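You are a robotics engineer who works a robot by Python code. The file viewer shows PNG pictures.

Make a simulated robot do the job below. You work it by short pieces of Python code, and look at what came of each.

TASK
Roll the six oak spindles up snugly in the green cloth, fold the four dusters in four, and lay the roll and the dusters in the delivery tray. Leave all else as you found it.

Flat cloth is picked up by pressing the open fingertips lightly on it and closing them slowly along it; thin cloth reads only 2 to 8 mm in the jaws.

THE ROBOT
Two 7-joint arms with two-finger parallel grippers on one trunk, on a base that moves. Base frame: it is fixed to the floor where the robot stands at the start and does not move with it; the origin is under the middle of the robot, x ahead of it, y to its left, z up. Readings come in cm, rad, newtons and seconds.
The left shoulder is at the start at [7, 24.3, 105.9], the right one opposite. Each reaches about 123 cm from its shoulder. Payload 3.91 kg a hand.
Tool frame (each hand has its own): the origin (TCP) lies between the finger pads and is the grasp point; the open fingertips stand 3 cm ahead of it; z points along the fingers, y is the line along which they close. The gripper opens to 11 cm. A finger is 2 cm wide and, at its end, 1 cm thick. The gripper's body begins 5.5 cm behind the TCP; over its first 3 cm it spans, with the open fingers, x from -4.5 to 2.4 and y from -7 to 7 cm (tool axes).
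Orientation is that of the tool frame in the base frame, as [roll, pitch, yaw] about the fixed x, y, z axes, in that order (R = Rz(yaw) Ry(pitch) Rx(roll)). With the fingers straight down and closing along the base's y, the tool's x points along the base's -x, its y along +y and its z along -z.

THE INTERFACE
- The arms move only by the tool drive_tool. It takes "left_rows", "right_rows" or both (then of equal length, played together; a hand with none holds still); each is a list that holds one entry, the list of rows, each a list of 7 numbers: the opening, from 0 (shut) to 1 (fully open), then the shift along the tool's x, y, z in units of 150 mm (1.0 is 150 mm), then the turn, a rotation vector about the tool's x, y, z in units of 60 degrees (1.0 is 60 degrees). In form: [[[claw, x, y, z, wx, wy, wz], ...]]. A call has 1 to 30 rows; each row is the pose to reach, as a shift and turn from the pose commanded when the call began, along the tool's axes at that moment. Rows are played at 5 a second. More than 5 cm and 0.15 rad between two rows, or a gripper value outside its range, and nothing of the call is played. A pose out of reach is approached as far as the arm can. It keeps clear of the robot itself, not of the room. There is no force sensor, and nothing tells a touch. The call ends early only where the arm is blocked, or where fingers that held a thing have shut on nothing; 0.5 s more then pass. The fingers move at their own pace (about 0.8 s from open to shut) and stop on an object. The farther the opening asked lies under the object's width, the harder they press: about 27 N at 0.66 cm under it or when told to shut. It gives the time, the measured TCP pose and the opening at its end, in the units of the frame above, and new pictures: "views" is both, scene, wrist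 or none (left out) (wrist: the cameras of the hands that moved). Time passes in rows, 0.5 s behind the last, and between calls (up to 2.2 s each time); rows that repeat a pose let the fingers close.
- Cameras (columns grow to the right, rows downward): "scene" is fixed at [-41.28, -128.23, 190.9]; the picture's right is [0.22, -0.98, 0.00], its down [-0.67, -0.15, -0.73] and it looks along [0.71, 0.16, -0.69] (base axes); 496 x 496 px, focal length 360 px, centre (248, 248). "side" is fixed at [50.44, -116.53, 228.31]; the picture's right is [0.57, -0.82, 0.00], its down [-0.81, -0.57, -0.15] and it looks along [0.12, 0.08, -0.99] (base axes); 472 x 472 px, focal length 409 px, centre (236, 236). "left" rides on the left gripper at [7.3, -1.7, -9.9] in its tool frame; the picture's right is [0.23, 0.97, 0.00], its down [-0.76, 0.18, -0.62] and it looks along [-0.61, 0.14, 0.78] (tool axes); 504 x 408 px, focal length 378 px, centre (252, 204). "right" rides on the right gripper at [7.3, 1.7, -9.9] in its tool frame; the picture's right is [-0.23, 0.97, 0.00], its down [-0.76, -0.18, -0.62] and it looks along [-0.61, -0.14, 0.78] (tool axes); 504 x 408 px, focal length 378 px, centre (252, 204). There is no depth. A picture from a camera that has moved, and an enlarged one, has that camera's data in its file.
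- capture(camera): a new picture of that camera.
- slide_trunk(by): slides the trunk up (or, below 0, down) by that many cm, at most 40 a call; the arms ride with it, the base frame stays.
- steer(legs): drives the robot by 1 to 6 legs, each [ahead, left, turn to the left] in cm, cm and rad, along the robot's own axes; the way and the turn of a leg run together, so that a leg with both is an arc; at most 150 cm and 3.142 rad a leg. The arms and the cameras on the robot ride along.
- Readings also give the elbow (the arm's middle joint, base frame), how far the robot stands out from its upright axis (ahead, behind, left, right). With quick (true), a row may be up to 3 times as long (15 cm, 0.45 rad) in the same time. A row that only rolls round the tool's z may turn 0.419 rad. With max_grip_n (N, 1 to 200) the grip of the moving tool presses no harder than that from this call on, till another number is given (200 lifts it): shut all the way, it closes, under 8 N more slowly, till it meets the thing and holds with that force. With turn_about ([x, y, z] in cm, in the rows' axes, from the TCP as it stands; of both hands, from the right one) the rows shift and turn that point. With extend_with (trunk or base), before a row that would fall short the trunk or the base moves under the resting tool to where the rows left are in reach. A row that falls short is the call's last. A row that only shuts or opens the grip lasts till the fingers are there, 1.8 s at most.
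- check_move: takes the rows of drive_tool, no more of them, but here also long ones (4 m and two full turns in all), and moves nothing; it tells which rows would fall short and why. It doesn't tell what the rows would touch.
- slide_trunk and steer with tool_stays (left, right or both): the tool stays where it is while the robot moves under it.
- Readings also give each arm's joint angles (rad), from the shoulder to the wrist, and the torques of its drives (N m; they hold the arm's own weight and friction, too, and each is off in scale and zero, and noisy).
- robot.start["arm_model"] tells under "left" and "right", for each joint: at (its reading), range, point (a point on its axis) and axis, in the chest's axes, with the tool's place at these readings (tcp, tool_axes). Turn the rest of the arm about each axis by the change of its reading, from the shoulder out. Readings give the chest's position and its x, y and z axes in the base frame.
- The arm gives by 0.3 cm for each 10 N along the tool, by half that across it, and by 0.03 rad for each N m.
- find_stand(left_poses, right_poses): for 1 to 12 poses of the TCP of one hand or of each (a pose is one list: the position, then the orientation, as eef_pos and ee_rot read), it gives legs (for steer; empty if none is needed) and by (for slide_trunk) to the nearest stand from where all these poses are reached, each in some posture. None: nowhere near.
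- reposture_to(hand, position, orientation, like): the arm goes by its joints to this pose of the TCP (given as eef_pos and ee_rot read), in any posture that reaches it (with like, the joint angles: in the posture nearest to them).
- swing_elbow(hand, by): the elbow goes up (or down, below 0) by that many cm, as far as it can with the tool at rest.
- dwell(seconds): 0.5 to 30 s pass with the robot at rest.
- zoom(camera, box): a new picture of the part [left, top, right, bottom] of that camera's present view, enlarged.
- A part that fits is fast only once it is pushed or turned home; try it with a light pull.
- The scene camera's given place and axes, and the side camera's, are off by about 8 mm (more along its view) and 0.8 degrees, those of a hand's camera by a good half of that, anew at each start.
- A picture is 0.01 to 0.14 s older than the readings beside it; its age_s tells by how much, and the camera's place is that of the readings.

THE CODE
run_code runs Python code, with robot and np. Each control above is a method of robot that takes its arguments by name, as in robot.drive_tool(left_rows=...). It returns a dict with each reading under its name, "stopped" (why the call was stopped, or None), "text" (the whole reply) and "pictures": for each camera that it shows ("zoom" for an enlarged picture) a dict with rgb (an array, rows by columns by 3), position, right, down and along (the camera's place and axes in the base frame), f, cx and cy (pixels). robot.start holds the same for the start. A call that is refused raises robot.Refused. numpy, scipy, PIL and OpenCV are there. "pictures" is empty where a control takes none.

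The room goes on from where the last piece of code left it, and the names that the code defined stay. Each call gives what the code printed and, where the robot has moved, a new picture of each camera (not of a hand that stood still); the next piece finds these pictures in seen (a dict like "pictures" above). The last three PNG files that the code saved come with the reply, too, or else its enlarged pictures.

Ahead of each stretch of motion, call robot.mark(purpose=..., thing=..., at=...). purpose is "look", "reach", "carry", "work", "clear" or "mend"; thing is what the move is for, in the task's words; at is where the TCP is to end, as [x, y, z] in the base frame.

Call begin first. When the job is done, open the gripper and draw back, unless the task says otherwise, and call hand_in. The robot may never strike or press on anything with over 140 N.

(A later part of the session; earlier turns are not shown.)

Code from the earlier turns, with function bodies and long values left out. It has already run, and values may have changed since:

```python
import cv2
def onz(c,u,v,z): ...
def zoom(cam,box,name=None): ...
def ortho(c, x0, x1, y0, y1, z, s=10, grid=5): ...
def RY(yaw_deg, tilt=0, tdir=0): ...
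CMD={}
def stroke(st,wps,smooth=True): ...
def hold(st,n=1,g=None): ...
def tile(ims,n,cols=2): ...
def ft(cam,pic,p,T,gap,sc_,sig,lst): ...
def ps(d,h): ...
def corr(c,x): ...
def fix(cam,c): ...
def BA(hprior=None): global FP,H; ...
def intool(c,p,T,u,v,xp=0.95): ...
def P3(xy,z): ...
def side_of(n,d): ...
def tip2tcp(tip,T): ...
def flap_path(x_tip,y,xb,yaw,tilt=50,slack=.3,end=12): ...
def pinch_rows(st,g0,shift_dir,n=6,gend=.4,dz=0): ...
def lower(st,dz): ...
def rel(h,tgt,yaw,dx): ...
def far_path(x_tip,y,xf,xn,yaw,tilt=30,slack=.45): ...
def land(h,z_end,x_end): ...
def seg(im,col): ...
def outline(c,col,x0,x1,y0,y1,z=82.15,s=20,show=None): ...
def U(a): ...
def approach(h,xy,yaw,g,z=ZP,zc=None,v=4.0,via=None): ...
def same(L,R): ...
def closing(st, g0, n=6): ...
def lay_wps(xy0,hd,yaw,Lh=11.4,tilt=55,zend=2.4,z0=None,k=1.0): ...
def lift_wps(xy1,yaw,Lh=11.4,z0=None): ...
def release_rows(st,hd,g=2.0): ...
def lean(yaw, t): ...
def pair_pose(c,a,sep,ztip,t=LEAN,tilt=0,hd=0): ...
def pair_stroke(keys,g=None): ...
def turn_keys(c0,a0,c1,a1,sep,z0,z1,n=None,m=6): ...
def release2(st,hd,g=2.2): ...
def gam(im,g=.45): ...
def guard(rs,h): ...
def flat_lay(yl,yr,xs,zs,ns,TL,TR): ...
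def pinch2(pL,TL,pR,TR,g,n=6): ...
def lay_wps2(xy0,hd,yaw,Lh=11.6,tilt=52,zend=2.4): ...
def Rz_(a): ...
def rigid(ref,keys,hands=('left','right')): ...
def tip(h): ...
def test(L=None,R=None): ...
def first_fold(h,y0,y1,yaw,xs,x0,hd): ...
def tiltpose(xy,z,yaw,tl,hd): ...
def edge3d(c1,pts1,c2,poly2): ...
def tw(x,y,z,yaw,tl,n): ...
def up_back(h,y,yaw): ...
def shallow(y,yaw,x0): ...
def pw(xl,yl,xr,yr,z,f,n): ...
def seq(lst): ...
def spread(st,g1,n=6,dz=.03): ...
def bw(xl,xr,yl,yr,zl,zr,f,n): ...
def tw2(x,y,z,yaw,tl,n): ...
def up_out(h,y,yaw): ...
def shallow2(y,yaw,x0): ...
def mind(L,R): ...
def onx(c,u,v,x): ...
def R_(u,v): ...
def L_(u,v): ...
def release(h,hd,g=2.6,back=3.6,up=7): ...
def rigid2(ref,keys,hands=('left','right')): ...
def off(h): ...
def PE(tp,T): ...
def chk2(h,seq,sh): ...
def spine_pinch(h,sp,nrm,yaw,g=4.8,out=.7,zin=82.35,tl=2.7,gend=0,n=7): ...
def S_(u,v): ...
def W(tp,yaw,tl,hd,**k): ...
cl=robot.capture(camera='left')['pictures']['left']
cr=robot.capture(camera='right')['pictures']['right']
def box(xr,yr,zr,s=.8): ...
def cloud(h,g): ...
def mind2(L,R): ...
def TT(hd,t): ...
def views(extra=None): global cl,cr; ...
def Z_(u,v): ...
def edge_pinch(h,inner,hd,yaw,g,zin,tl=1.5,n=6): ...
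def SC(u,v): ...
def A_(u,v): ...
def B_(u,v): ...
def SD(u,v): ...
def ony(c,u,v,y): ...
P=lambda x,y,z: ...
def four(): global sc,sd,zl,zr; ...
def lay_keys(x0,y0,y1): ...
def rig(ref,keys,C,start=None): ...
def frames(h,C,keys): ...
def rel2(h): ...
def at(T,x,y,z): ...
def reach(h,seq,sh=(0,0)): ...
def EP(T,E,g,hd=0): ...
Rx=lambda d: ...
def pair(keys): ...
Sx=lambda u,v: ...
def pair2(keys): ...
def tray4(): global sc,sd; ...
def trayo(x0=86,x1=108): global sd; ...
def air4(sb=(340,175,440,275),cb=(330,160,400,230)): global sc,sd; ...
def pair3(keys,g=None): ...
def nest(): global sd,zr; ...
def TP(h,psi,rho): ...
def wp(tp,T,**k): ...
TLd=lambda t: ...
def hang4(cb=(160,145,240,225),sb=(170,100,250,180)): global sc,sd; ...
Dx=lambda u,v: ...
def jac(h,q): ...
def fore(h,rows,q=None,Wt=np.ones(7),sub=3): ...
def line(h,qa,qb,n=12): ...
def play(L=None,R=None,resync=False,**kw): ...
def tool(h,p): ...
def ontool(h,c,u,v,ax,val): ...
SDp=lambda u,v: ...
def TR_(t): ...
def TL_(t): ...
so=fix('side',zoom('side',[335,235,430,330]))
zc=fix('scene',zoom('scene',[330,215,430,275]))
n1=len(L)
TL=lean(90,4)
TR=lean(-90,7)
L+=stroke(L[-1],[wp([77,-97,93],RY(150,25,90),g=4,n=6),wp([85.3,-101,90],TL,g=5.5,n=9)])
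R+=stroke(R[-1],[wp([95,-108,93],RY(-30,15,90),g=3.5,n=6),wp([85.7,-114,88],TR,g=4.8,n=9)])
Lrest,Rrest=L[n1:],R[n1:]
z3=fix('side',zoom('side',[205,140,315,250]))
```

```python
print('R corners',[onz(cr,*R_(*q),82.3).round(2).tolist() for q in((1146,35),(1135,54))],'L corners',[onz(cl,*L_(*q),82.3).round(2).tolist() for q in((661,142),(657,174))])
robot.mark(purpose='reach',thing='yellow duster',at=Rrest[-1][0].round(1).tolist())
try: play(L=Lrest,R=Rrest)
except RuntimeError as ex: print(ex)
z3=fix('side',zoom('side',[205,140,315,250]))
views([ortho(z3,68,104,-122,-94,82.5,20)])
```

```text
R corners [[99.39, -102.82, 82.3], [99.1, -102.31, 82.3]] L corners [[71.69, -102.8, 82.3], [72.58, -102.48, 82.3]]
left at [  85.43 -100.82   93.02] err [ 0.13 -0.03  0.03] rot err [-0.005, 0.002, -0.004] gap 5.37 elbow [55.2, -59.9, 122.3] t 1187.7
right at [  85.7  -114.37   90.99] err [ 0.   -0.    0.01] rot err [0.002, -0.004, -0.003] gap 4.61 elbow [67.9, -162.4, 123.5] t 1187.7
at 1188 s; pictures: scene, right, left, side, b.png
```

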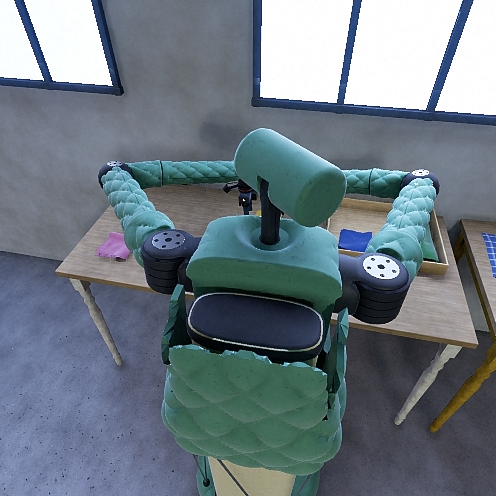

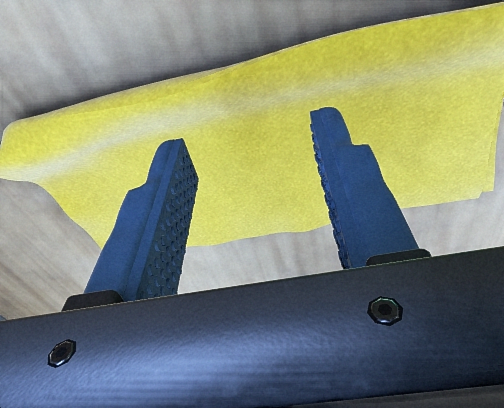

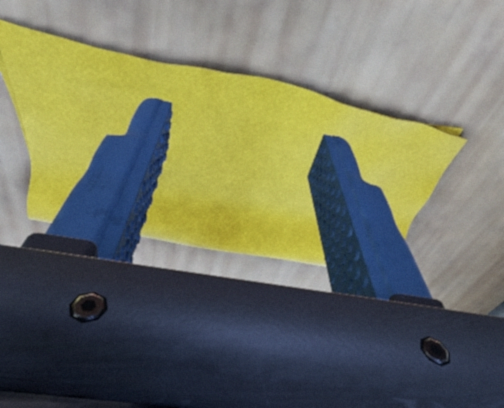

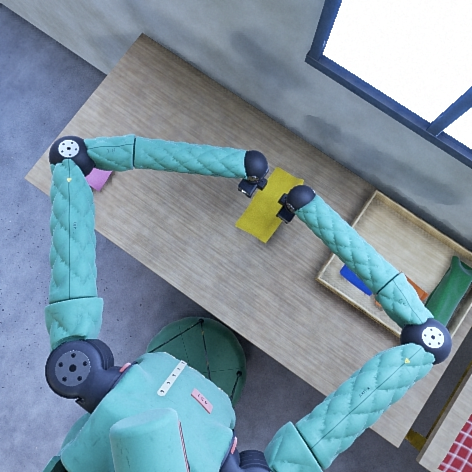

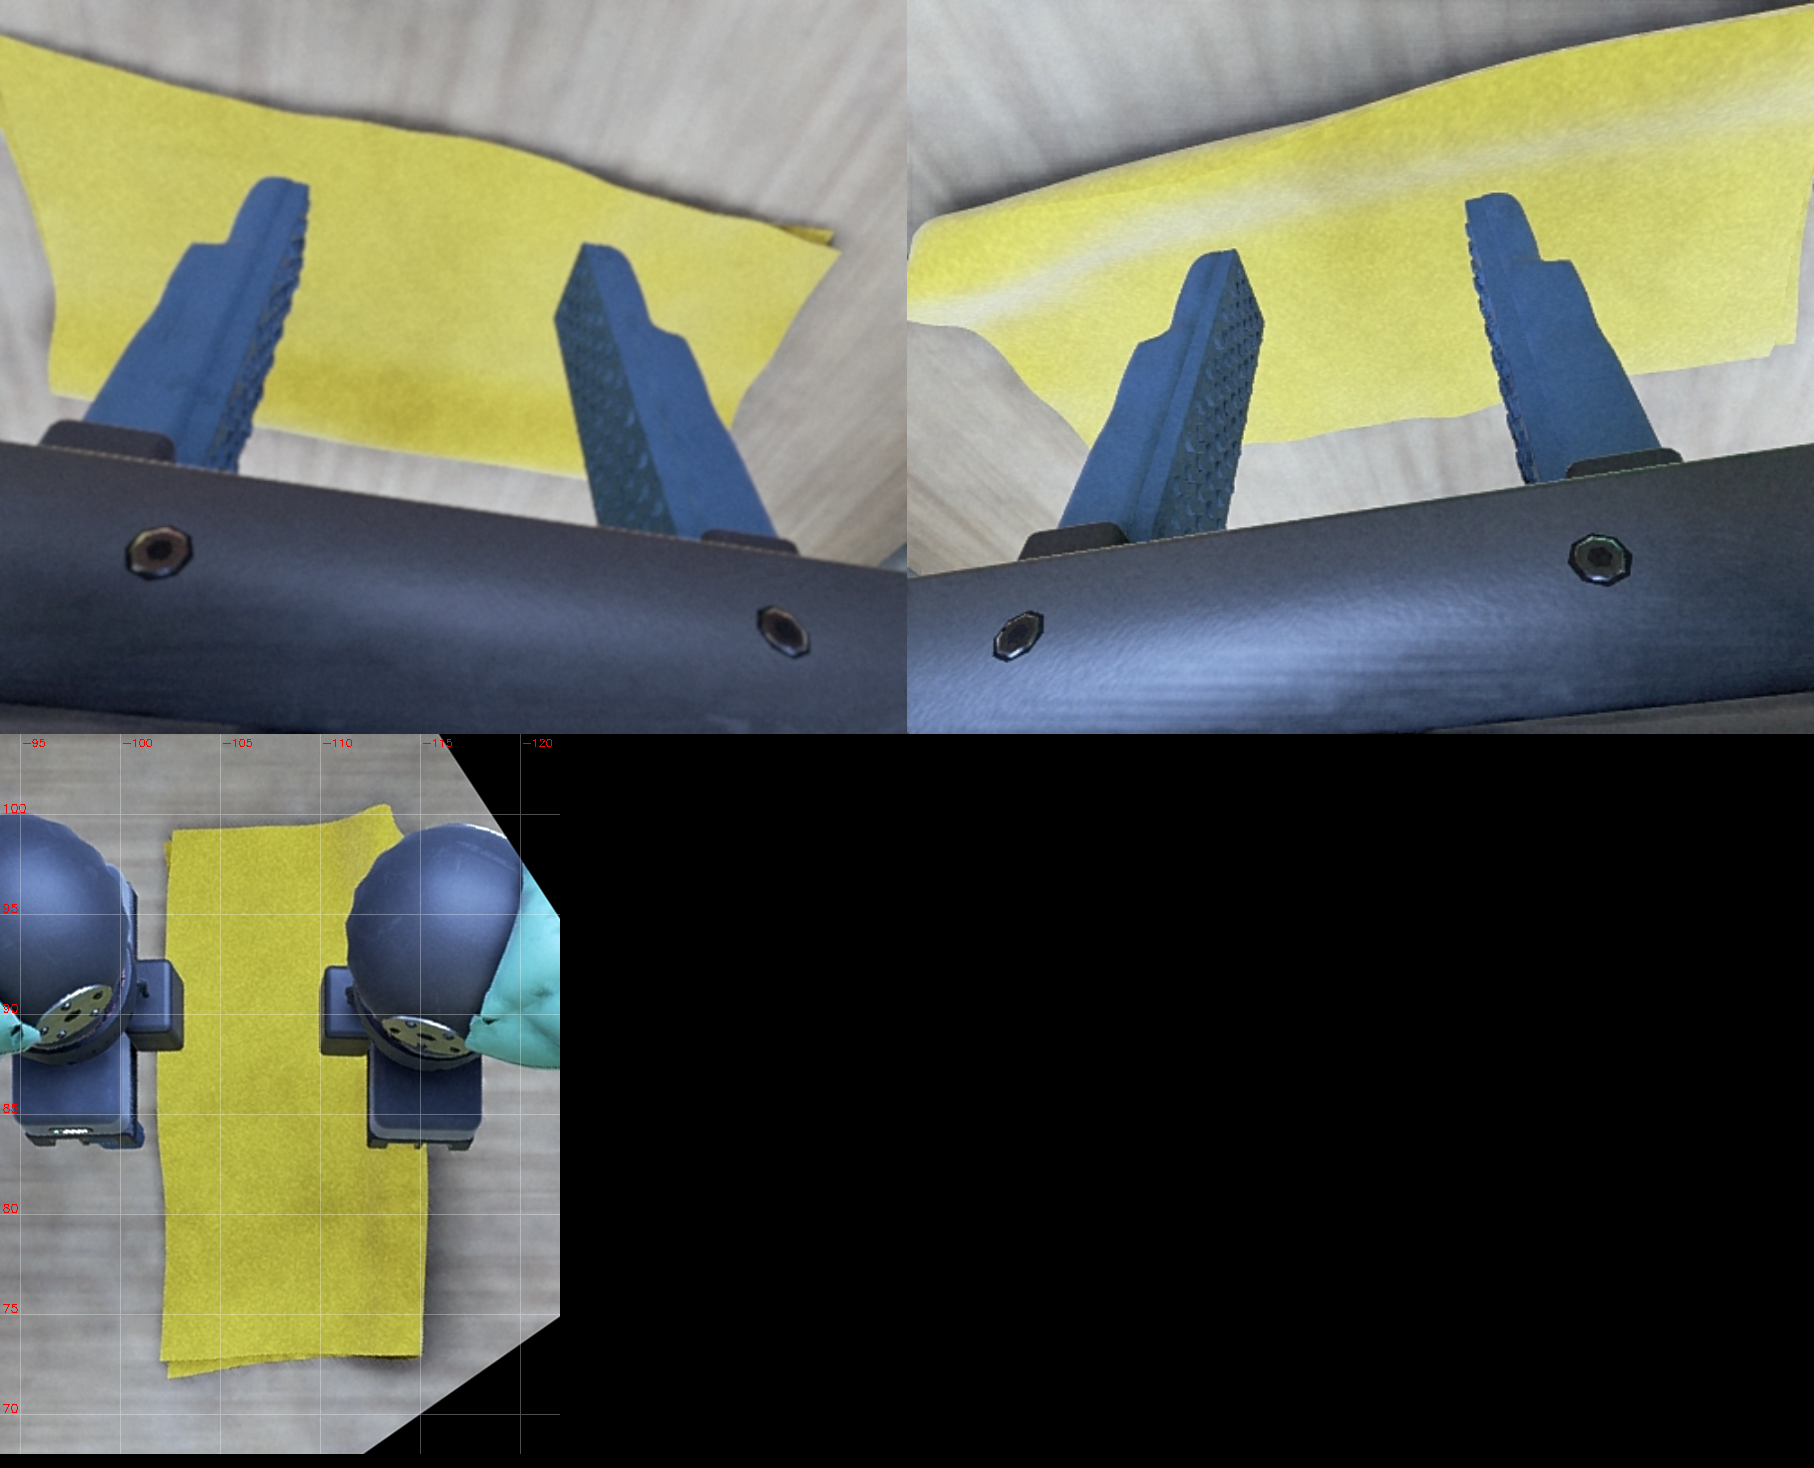

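```python
print('crease silhouette R cam',[onz(cr,*R_(*q),83.0).round(1).tolist() for q in((1200,140),(1330,113),(1460,78))])
R=stroke(CMD['right'],[wp([85.9,-113.0,85.0],TR,g=4.8,n=2.5),wp([85.9,-112.9,82.03],TR,n=4)])
R+=[(R[-1][0],TR,4.8*(1-i/7)) for i in range(1,8)];R+=hold(R[-1],1)
print(mind2(hold(CMD['left'],len(R)),R))
try: play(R=R)
except RuntimeError as ex: print(ex)
z3=fix('side',zoom('side',[205,140,315,250]))
views([ortho(z3,68,104,-122,-94,82.5,20)])
```

```text
crease silhouette R cam [[89.7, -115.4, 83.0], [86.2, -115.3, 83.0], [82.8, -115.4, 83.0]]
(3.71, 3, [-5.5, 3.5, -7.5], [-5.5, -2.7, -12.2])
right at [  85.97 -113.34   85.28] err [ 0.07 -0.07  0.27] rot err [-0.003, -0.004, -0.001] gap 1.07 elbow [68.3, -160.4, 120.6] t 1193.1
at 1193 s; pictures: scene, right, side, b.png
```

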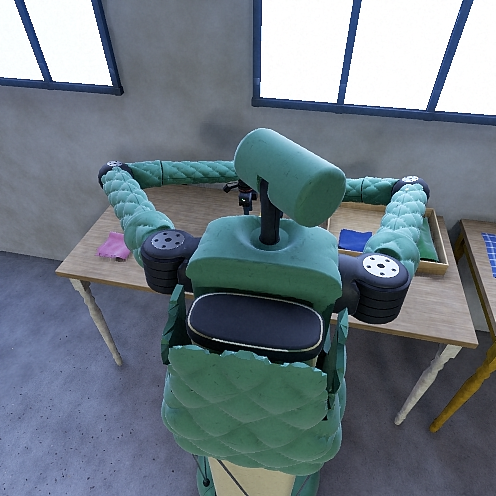

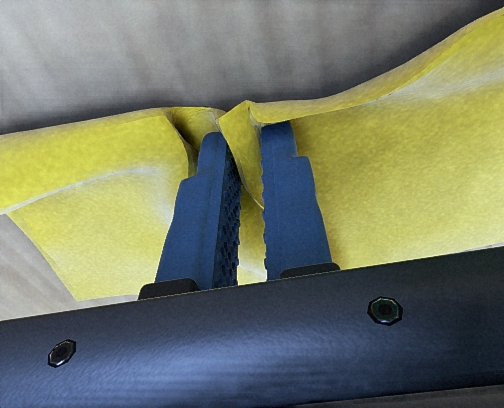

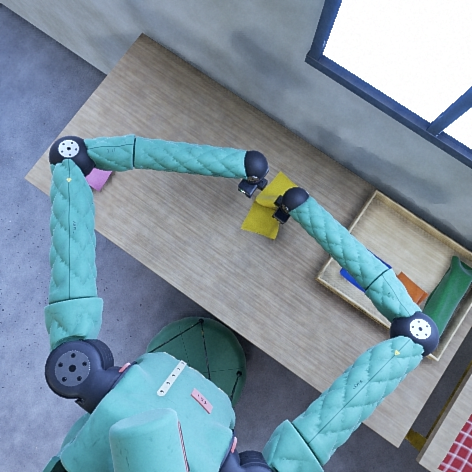

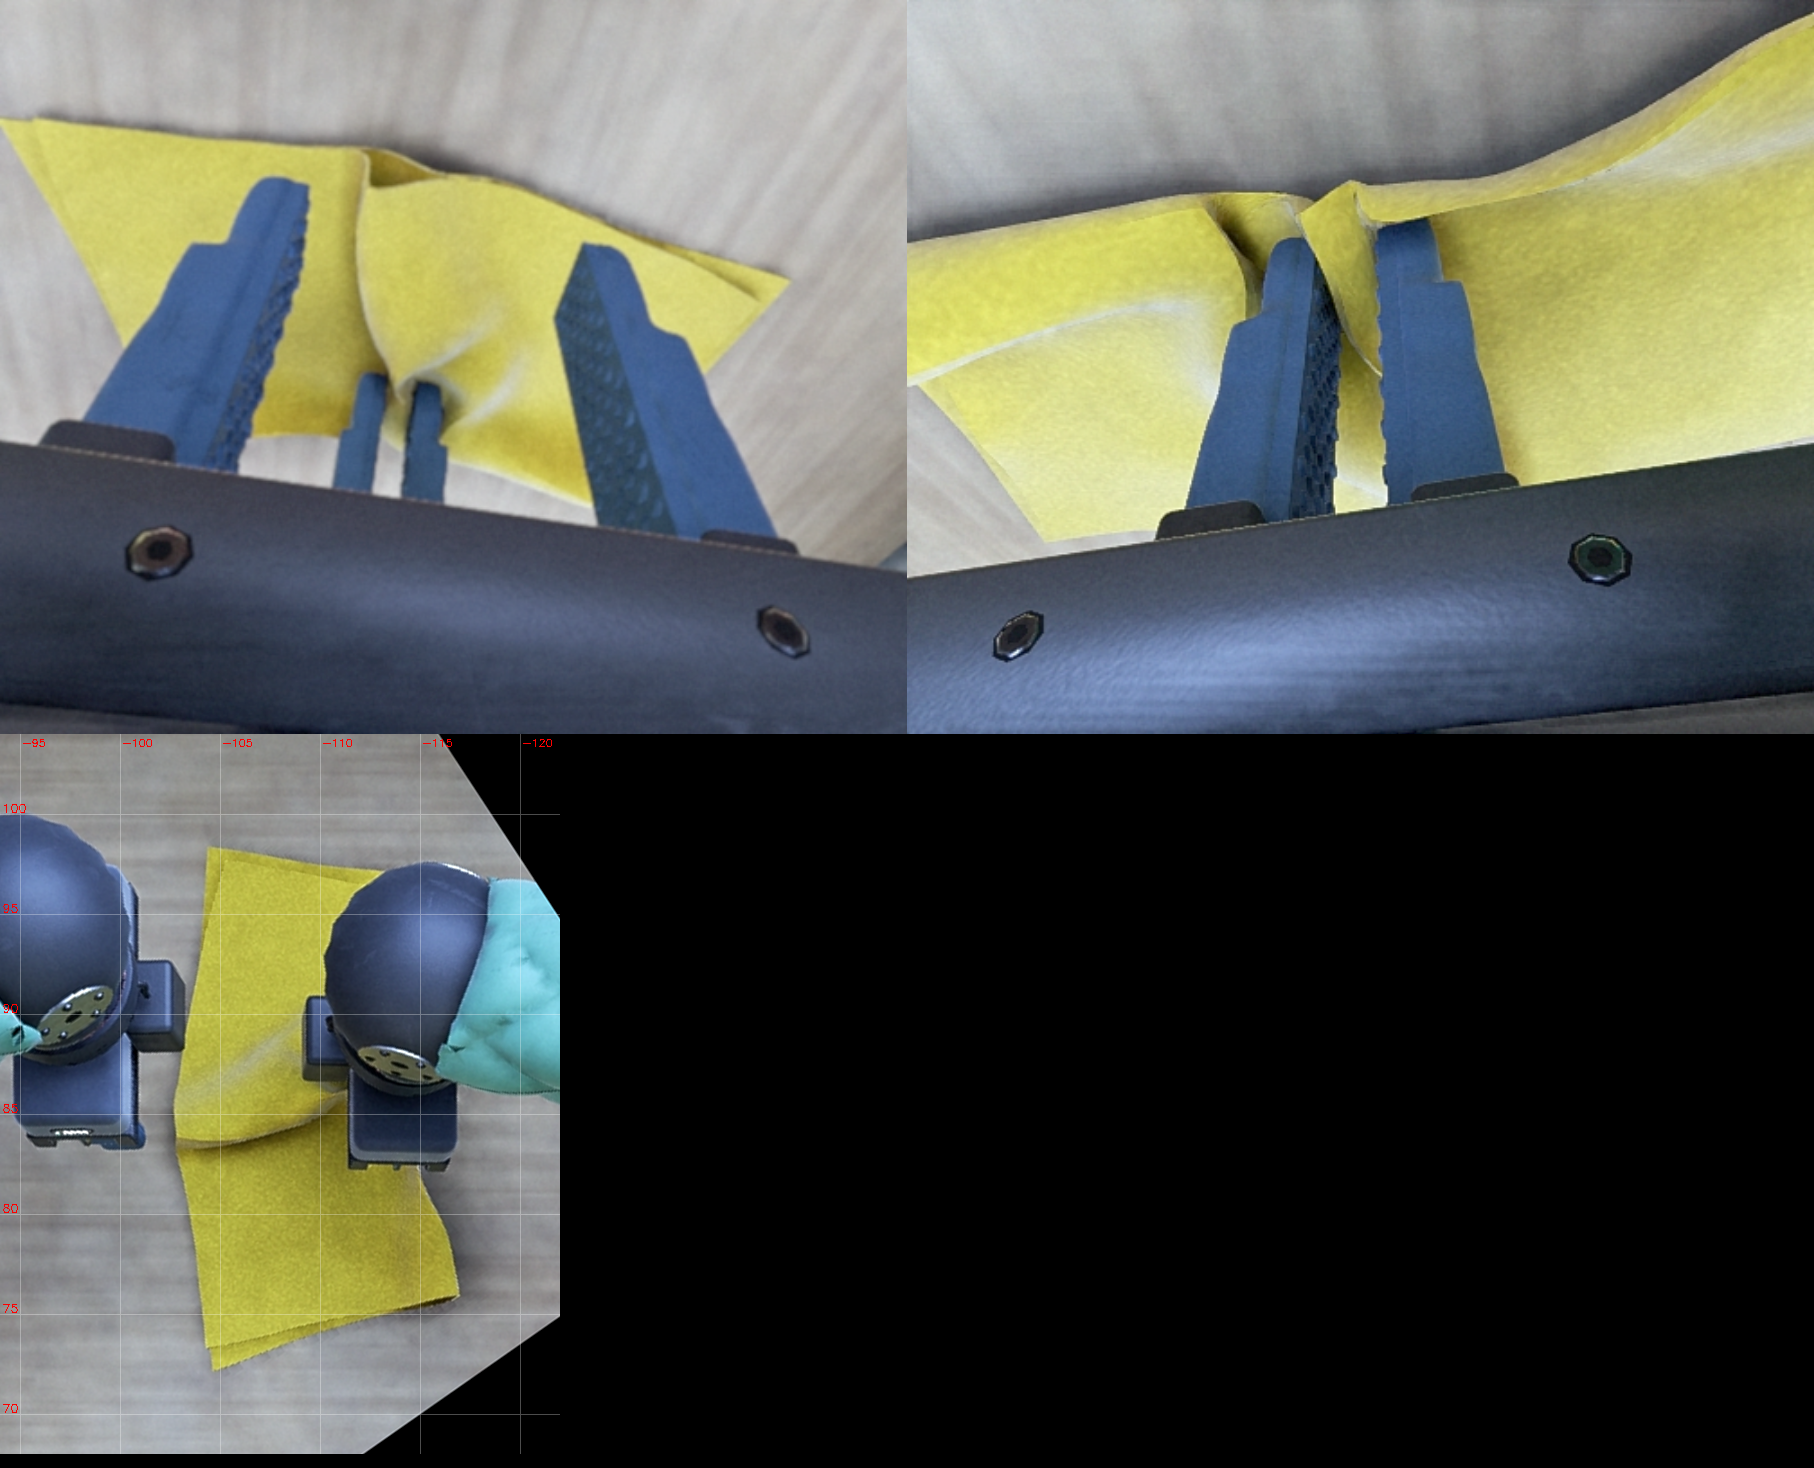

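```python
robot.mark(purpose='work',thing='yellow duster',at=[85.9,-114.3,87.2])
R=stroke(CMD['right'],[dict(d=[0,0,.8],n=2),dict(d=[0,-1.0,1.4],n=3)])
try: play(R=R)
except RuntimeError as e: print(e)
z3=fix('side',zoom('side',[205,140,315,250]));z2=zoom('right',[170,50,350,230])
views([ortho(z3,68,104,-122,-94,82.5,20),gam(cv2.resize(z2['rgb'],None,fx=1.7,fy=1.7),.8)])
```

```text
right at [  85.95 -114.24   87.26] err [0.05 0.03 0.05] rot err [-0.001, -0.002, -0.0] gap 1.01 elbow [68.0, -161.6, 121.6] t 1195.5
at 1196 s; pictures: scene, right, side, b.png
```

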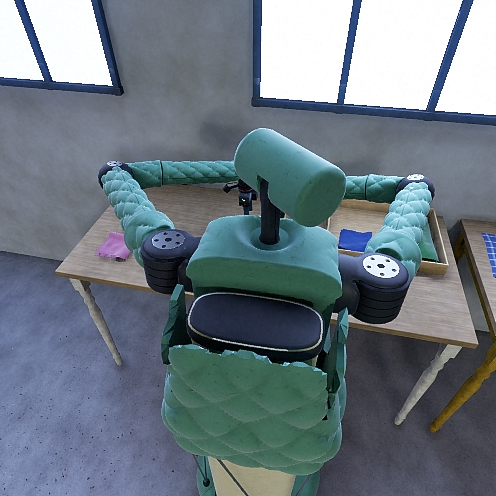

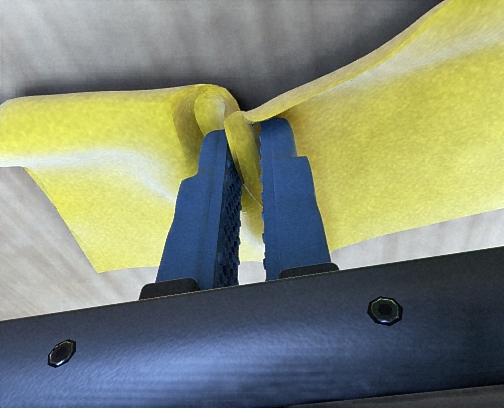

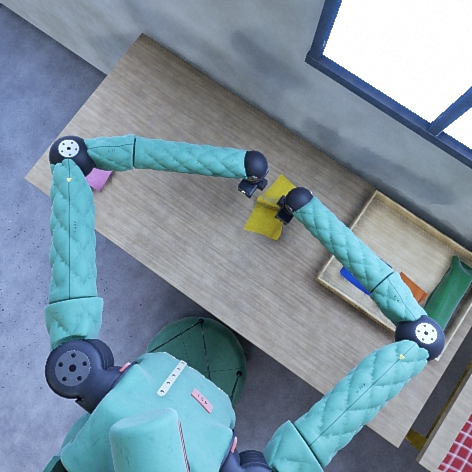

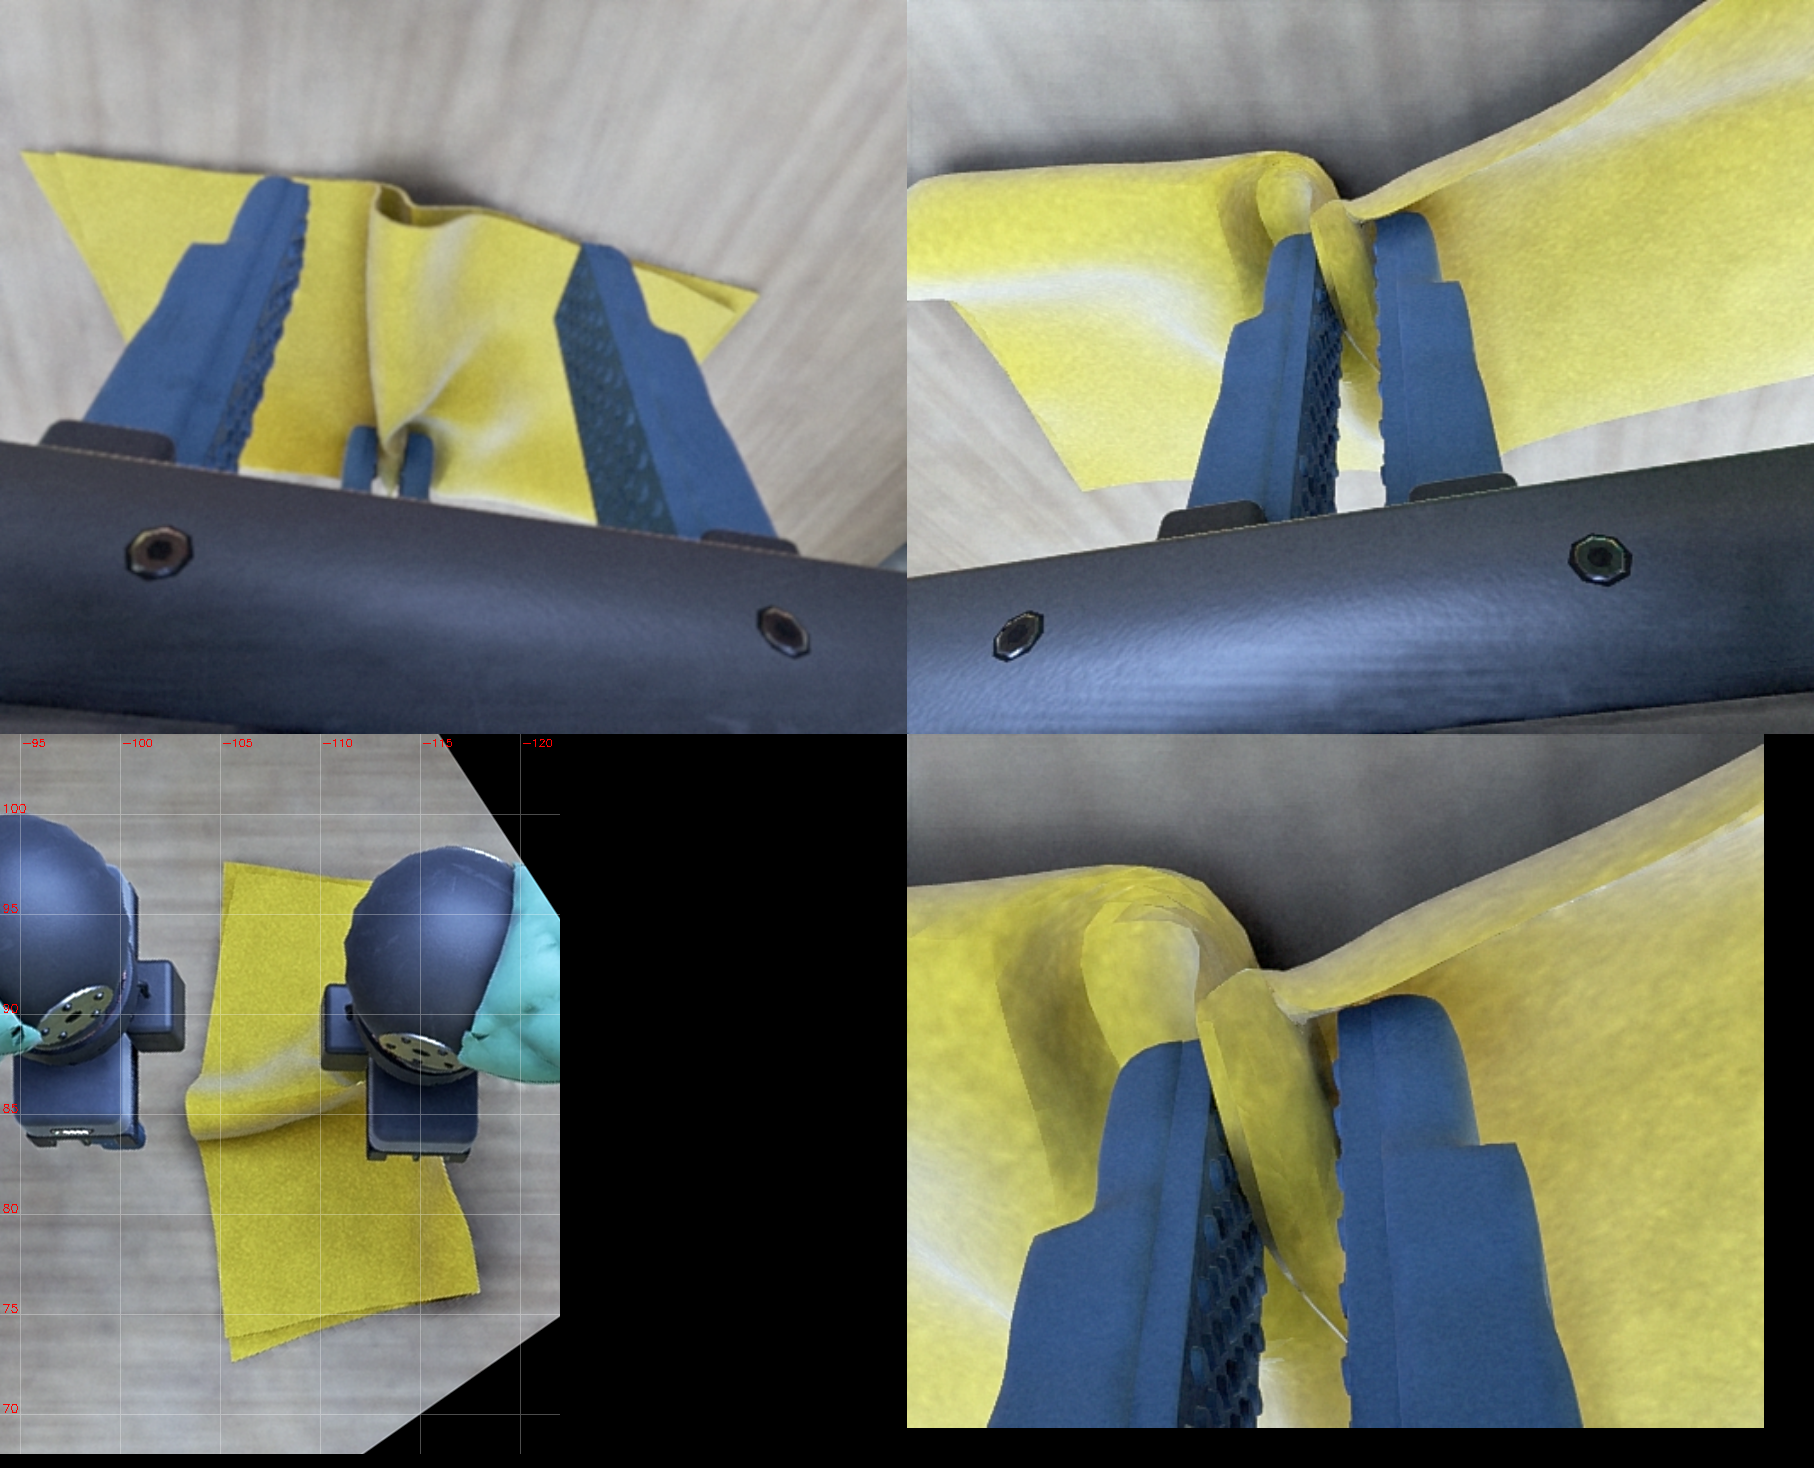

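```python
TRb=lean(-90,10);TLb=lean(90,10)
R=stroke(CMD['right'],[wp(tip('right')+[0,-1.4,.9],TRb,n=5)])
L=stroke(CMD['left'],[wp([85.4,-105.3,86.3],TLb,g=5.2,n=5)])
print(mind2(L,R));assert mind2(L,R)[0]>1
robot.mark(purpose='reach',thing='yellow duster',at=L[-1][0].round(1).tolist())
try: play(L=L,R=R)
except RuntimeError as e: print(e)
z3=fix('side',zoom('side',[205,140,315,250]));z1=zoom('left',[150,40,350,220])
views([ortho(z3,68,104,-122,-94,82.5,20),gam(cv2.resize(z1['rgb'],None,fx=1.7,fy=1.7),.8)])
```

```text
(2.99, 6, [-5.5, 3.5, -7.5], [-5.5, -2.7, -8.3])
left at [  85.51 -104.77   89.34] err [0.11 0.01 0.09] rot err [0.002, -0.006, -0.003] gap 5.37 elbow [56.2, -61.6, 119.6] t 1197.9
right at [  85.96 -115.8    88.07] err [ 0.06  0.02 -0.01] rot err [0.003, -0.002, -0.0] gap 1.01 elbow [67.2, -164.0, 121.7] t 1197.9
at 1198 s; pictures: scene, right, left, side, b.png
```

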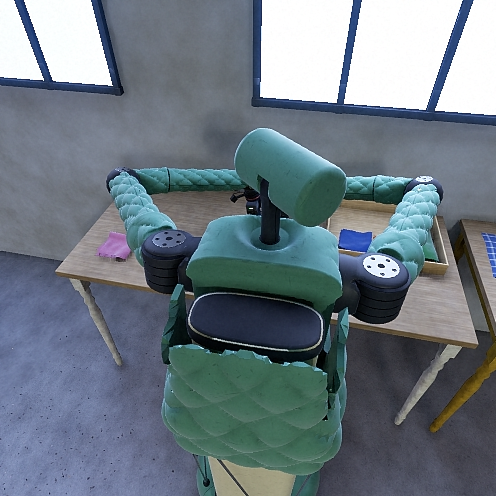

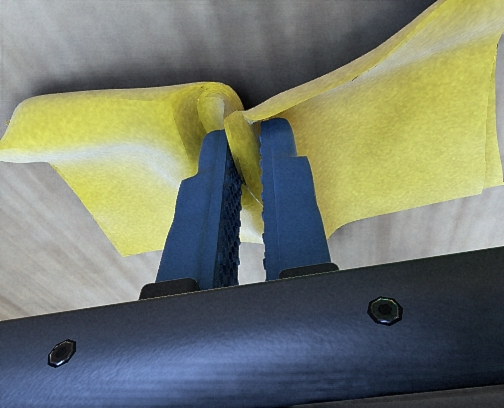

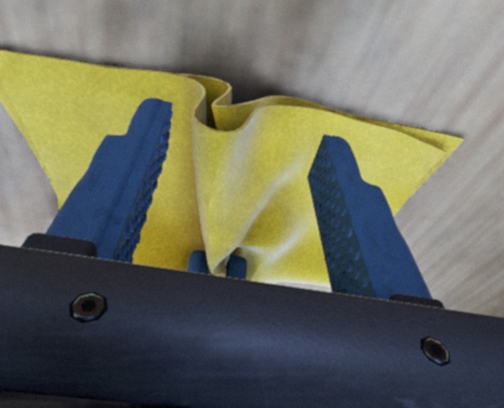

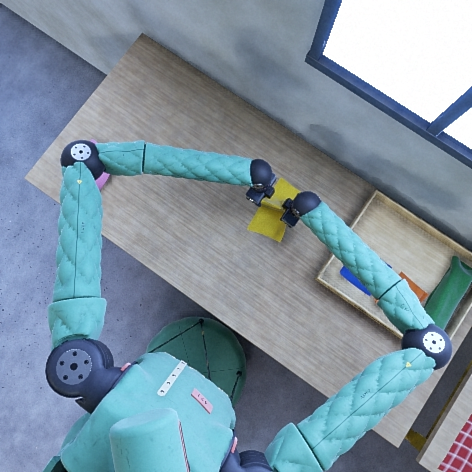

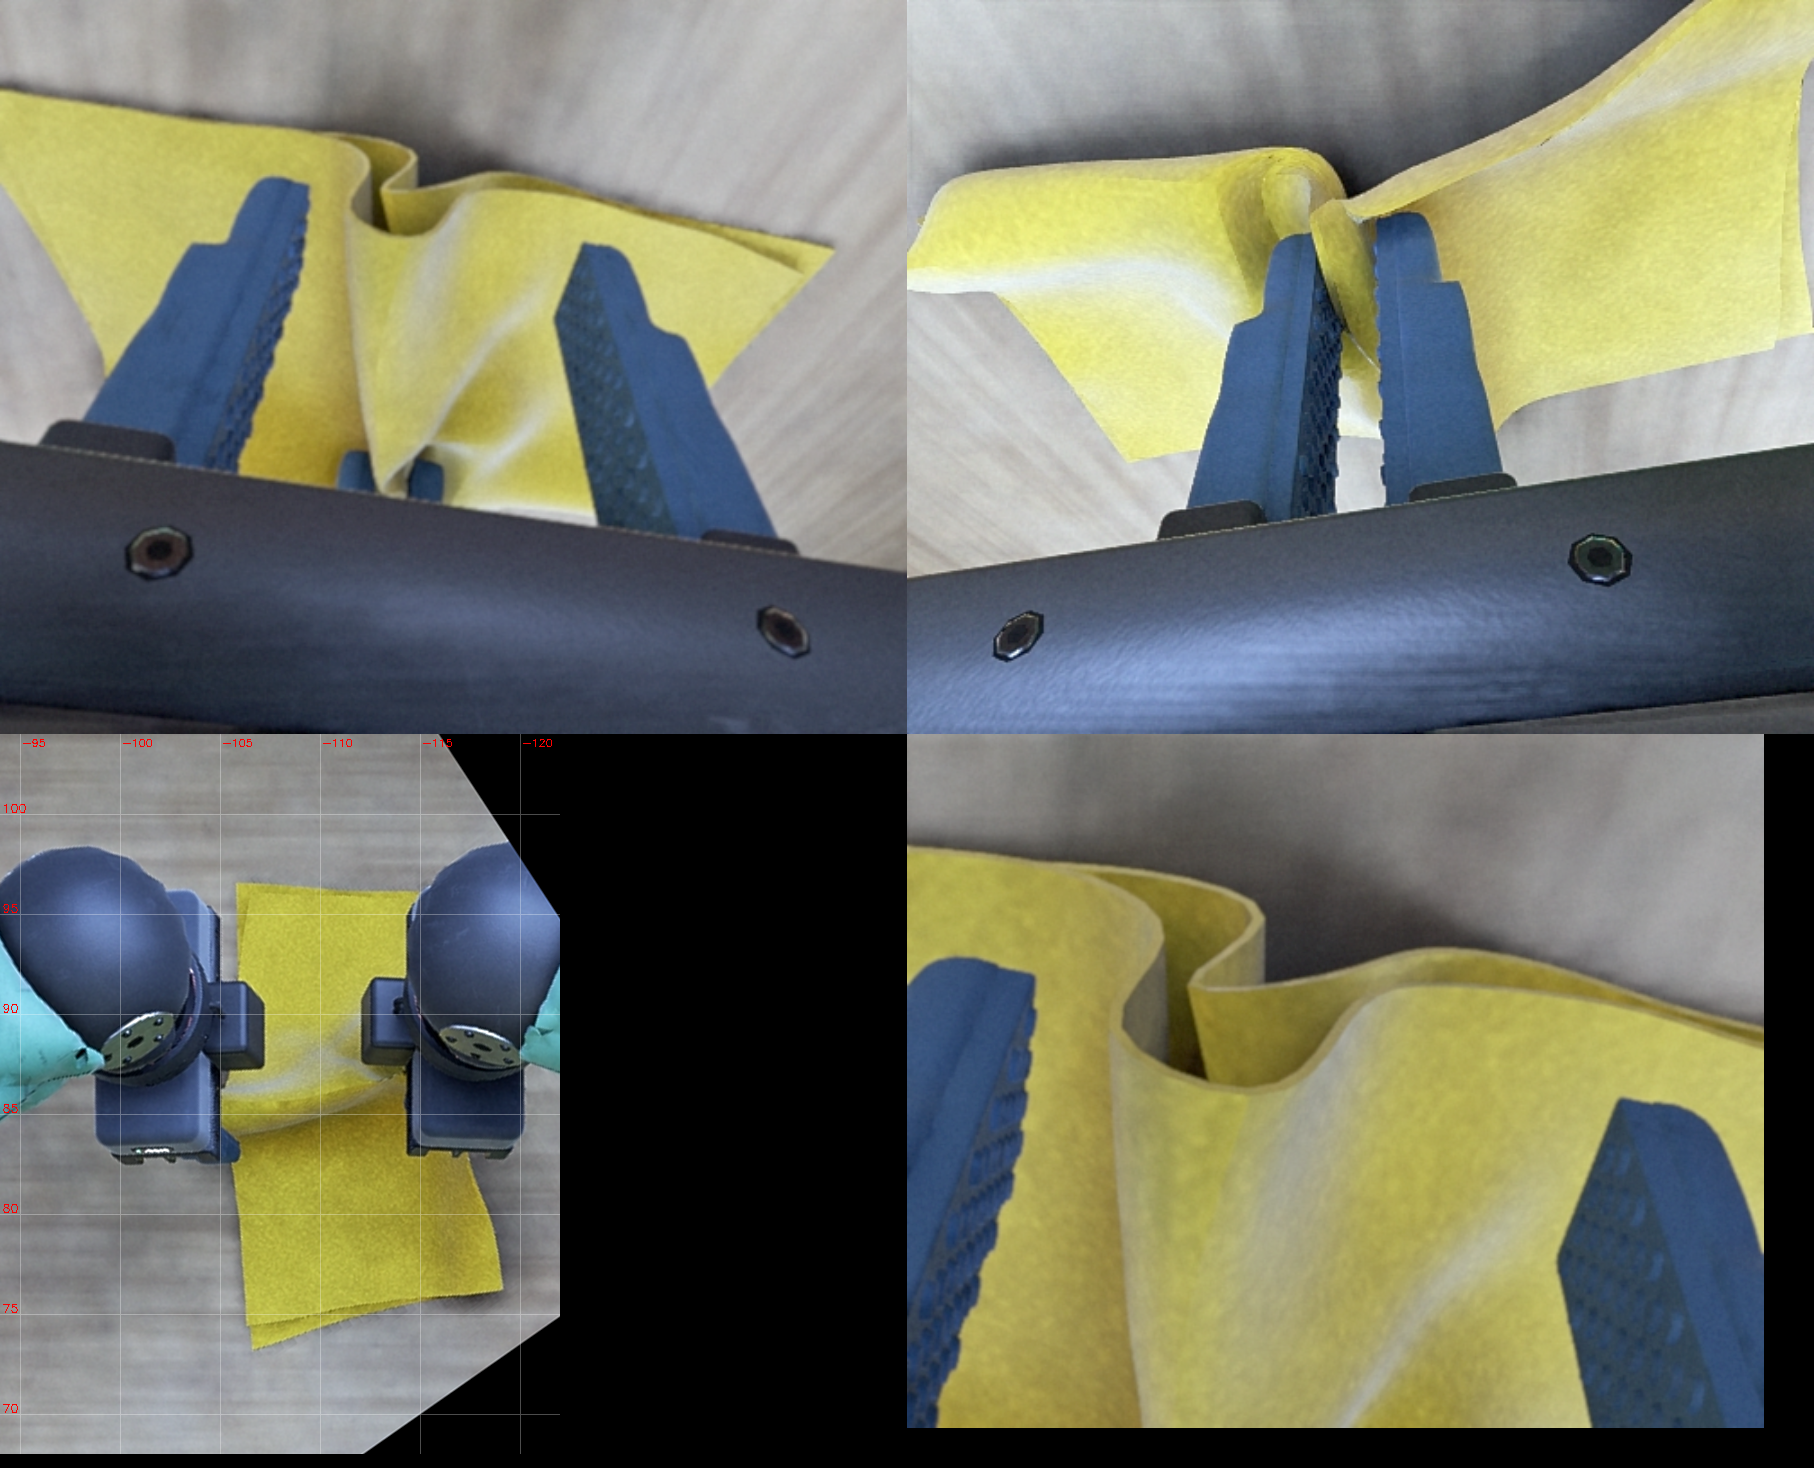

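```python
Z=lambda u,v:((u-907)/1.7,(v-734)/1.7)
top=[(910,845),(1050,865),(1120,885),(1160,935),(1140,985),(1120,1030),(1160,1070),(1240,1090),(1310,1075),(1350,1020),(1400,988),(1500,985),(1620,1005),(1760,1040)]
bot=[(1050,862),(1180,872),(1245,895),(1262,920),(1225,955),(1192,985),(1250,988),(1340,970),(1430,950),(1520,955),(1640,990),(1760,1028)]
for nm,pp in(('top',top),('bot',bot)):
    for y in(-105.0,-105.4):
        P=np.array([ony(z1,*Z(*q),y) for q in pp]);print(nm,y,P[:,[0,2]].round(1).tolist())
print([onz(z1,*Z(*q),82.25).round(1).tolist() for q in((910,845),(1050,865),(1760,1040),(1760,1028),(1430,950))])
print('corners',[onz(cl,*L_(*q),82.2).round(1).tolist() for q in((834,248),(803,275))])
print('R crease ends',[onz(cr,*R_(*q),z).round(1).tolist() for q,z in(((925,200),83.5),((1814,30),83.5))])
```

```text
top -105.0 [[80.6, 83.2], [82.0, 83.0], [82.8, 83.1], [83.4, 83.9], [83.3, 84.9], [83.2, 85.7], [83.6, 86.2], [84.4, 86.3], [85.1, 85.8], [85.5, 84.7], [86.1, 84.0], [87.2, 83.5], [88.7, 83.3], [90.4, 83.4]]
top -105.4 [[80.4, 82.6], [82.0, 82.4], [82.8, 82.5], [83.4, 83.3], [83.3, 84.3], [83.2, 85.2], [83.6, 85.7], [84.5, 85.8], [85.2, 85.3], [85.6, 84.2], [86.2, 83.3], [87.4, 82.8], [88.9, 82.7], [90.7, 82.8]]
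bot -105.0 [[82.0, 83.0], [83.5, 82.6], [84.2, 82.8], [84.4, 83.2], [84.1, 84.0], [83.8, 84.7], [84.4, 84.6], [85.4, 83.9], [86.4, 83.1], [87.5, 82.8], [89.0, 82.9], [90.5, 83.2]]
bot -105.4 [[82.0, 82.3], [83.4, 81.9], [84.2, 82.1], [84.5, 82.6], [84.1, 83.4], [83.8, 84.1], [84.4, 84.0], [85.4, 83.2], [86.5, 82.4], [87.7, 82.1], [89.2, 82.3], [90.8, 82.5]]
[[80.3, -105.6, 82.2], [82.0, -105.5, 82.2], [91.0, -105.7, 82.2], [90.9, -105.6, 82.2], [86.5, -105.5, 82.2]]
corners [[96.5, -105.5, 82.2], [96.2, -106.6, 82.2]]
R crease ends [[95.2, -118.3, 83.5], [76.6, -117.4, 83.5]]
at 1198 s; pictures: none, as the robot has not moved
```

```python
P=lambda x,y,z:at(TLb,x,y,z)
L=stroke(CMD['left'],[dict(p=P(85.05,-106.6,84.8),g=4.9,n=3),dict(p=P(85.05,-107.0,82.25),g=4.7,n=4)])
gs=np.linspace(4.7,0,9)[1:];zs_=[82.25,82.25,82.25,82.27,82.3,82.4,82.5,82.55]
L+=[(P(85.05,-107.0,z),TLb,g) for g,z in zip(gs,zs_)];L+=hold(L[-1],1)
print(mind2(L,hold(CMD['right'],len(L))));assert mind2(L,hold(CMD['right'],len(L)))[0]>1
try: play(L=L)
except RuntimeError as e: print(e)
z3=fix('side',zoom('side',[205,140,315,250]));z1=zoom('left',[150,40,350,220])
views([ortho(z3,68,104,-122,-94,82.5,20),gam(cv2.resize(z1['rgb'],None,fx=1.7,fy=1.7),.8)])
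```

```text
(1.55, 17, [-5.5, 1.2, -9.9], [-5.5, -0.4, -7.5])
left at [  85.12 -106.47   85.62] err [0.07 0.01 0.12] rot err [-0.003, -0.002, -0.004] gap 1.16 elbow [56.9, -62.9, 117.3] t 1203.2
at 1203 s; pictures: scene, left, side, b.png
```

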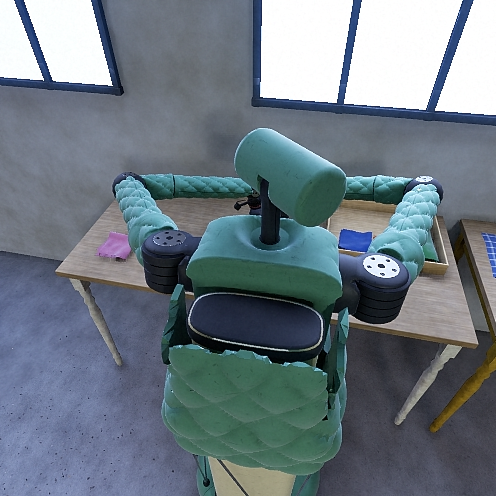

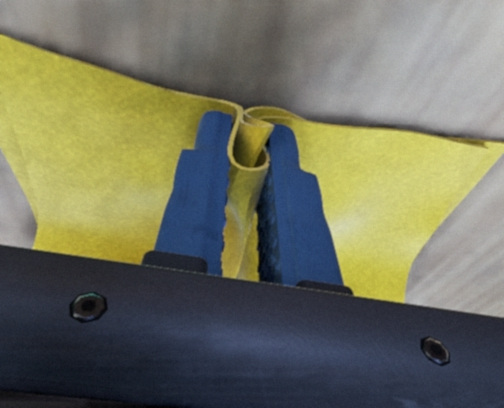

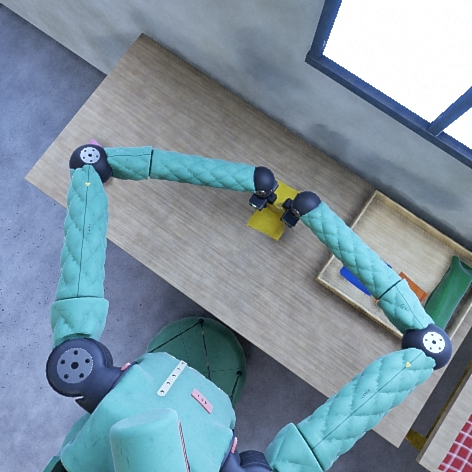

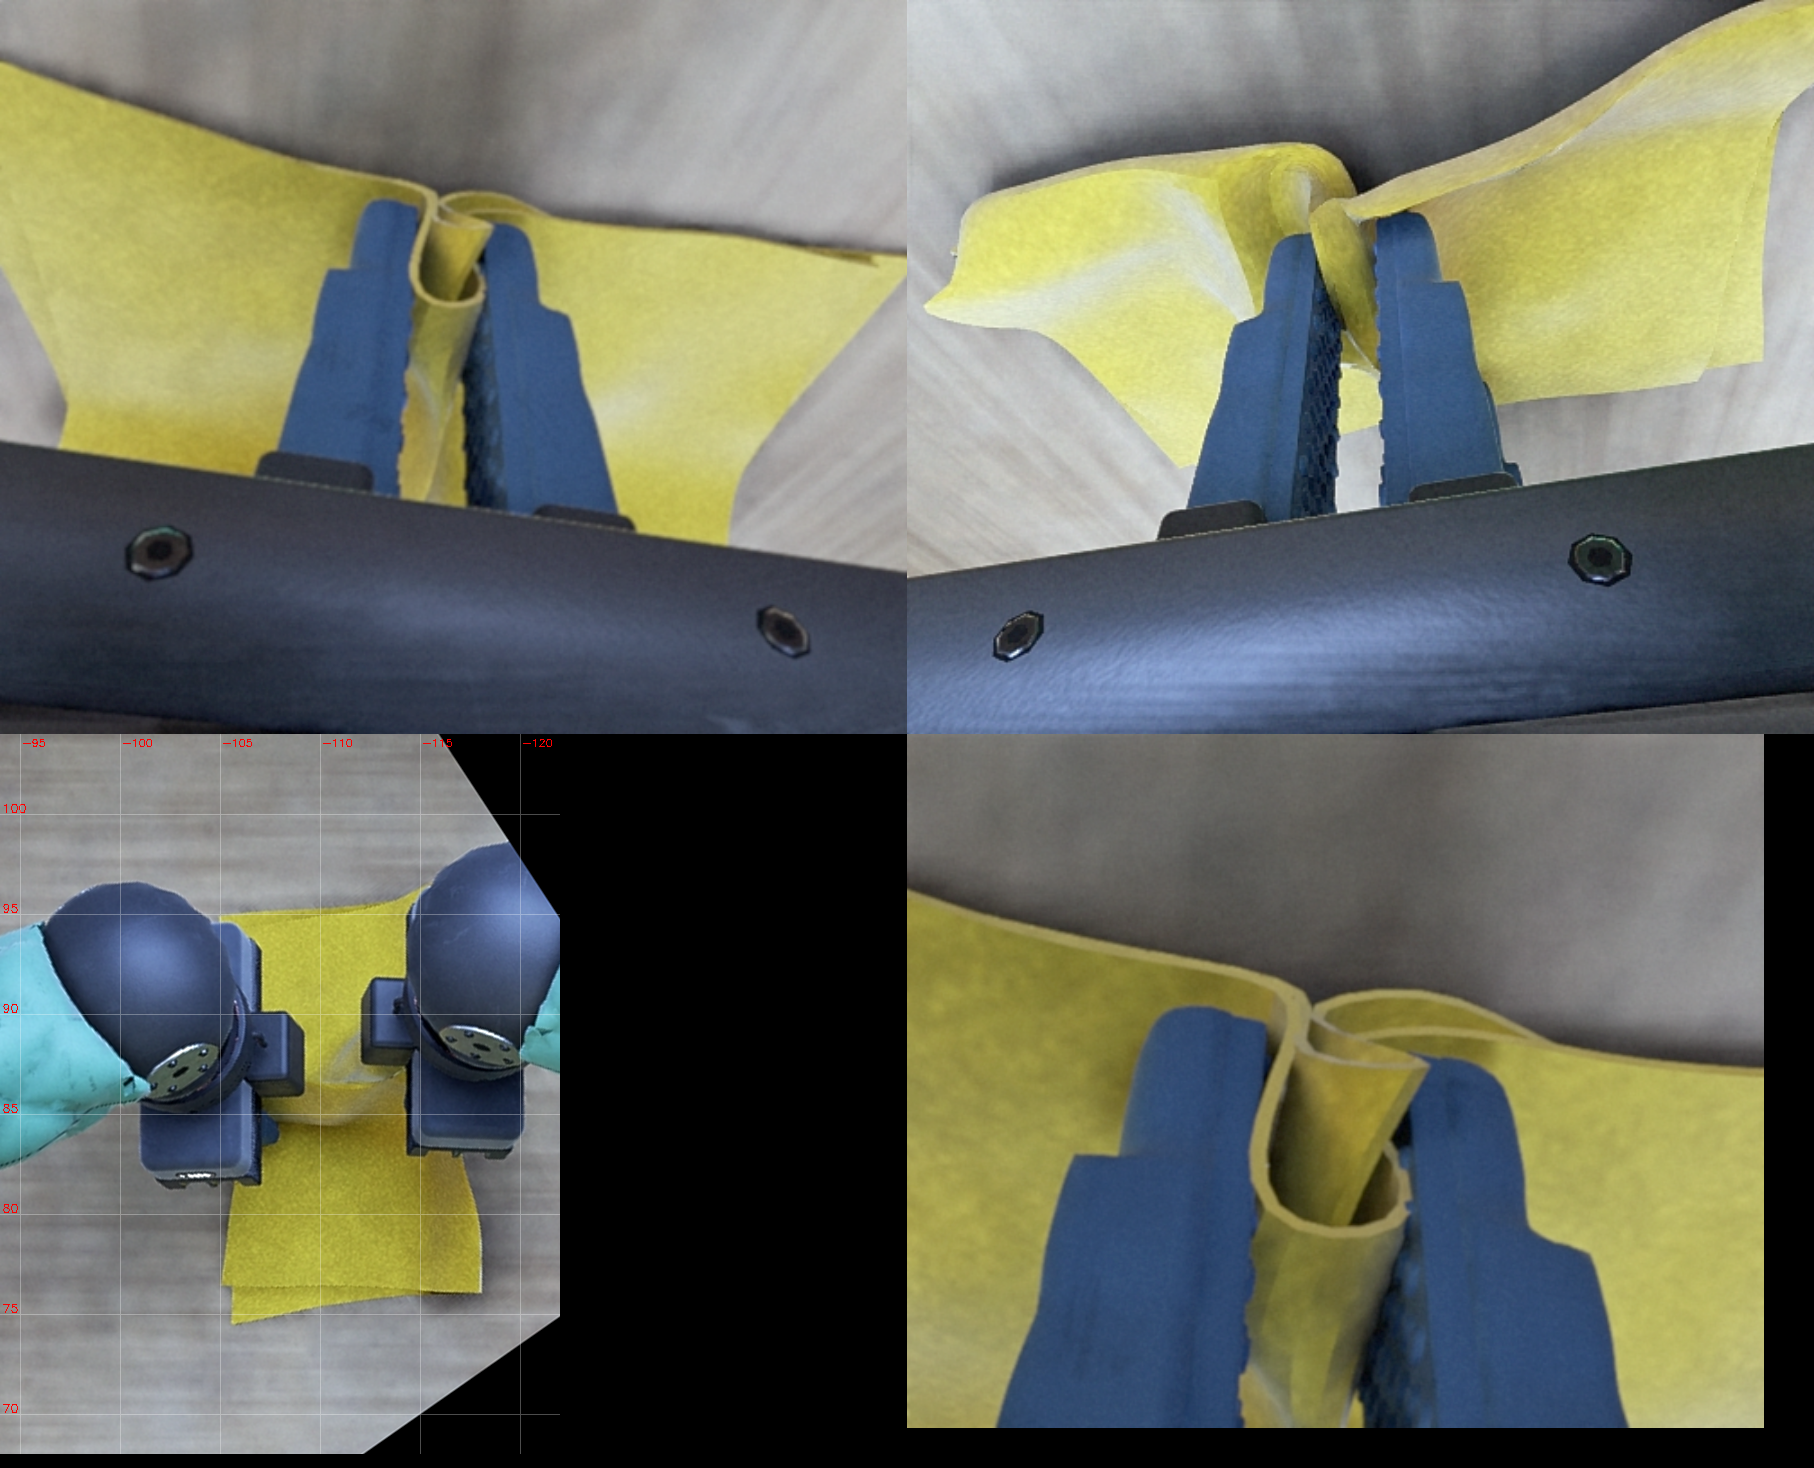

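```python
robot.mark(purpose='work',thing='yellow duster',at=[85.1,-106.2,88.6])
L=stroke(CMD['left'],[dict(d=[0,0,.9],n=2),dict(d=[0,.3,2.1],n=3)])
R=stroke(CMD['right'],[dict(d=[-.1,0,.4],n=2),dict(d=[-.2,0,1.4],n=3)])
try: play(L=L,R=R)
except RuntimeError as e: print(e)
z3=fix('side',zoom('side',[205,140,315,250]));z1=zoom('left',[150,40,350,220])
views([ortho(z3,68,104,-122,-94,82.5,20),gam(cv2.resize(z1['rgb'],None,fx=1.7,fy=1.7),.8)])
```

```text
left at [  85.11 -106.19   88.56] err [ 0.06 -0.01  0.06] rot err [-0.003, -0.002, -0.004] gap 1.1 elbow [56.7, -62.4, 119.0] t 1205.2
right at [  85.66 -115.83   89.87] err [ 0.06 -0.01 -0.01] rot err [0.003, -0.002, -0.002] gap 1.01 elbow [67.1, -164.41, 122.6] t 1205.2
at 1205 s; pictures: scene, right, left, side, b.png
```

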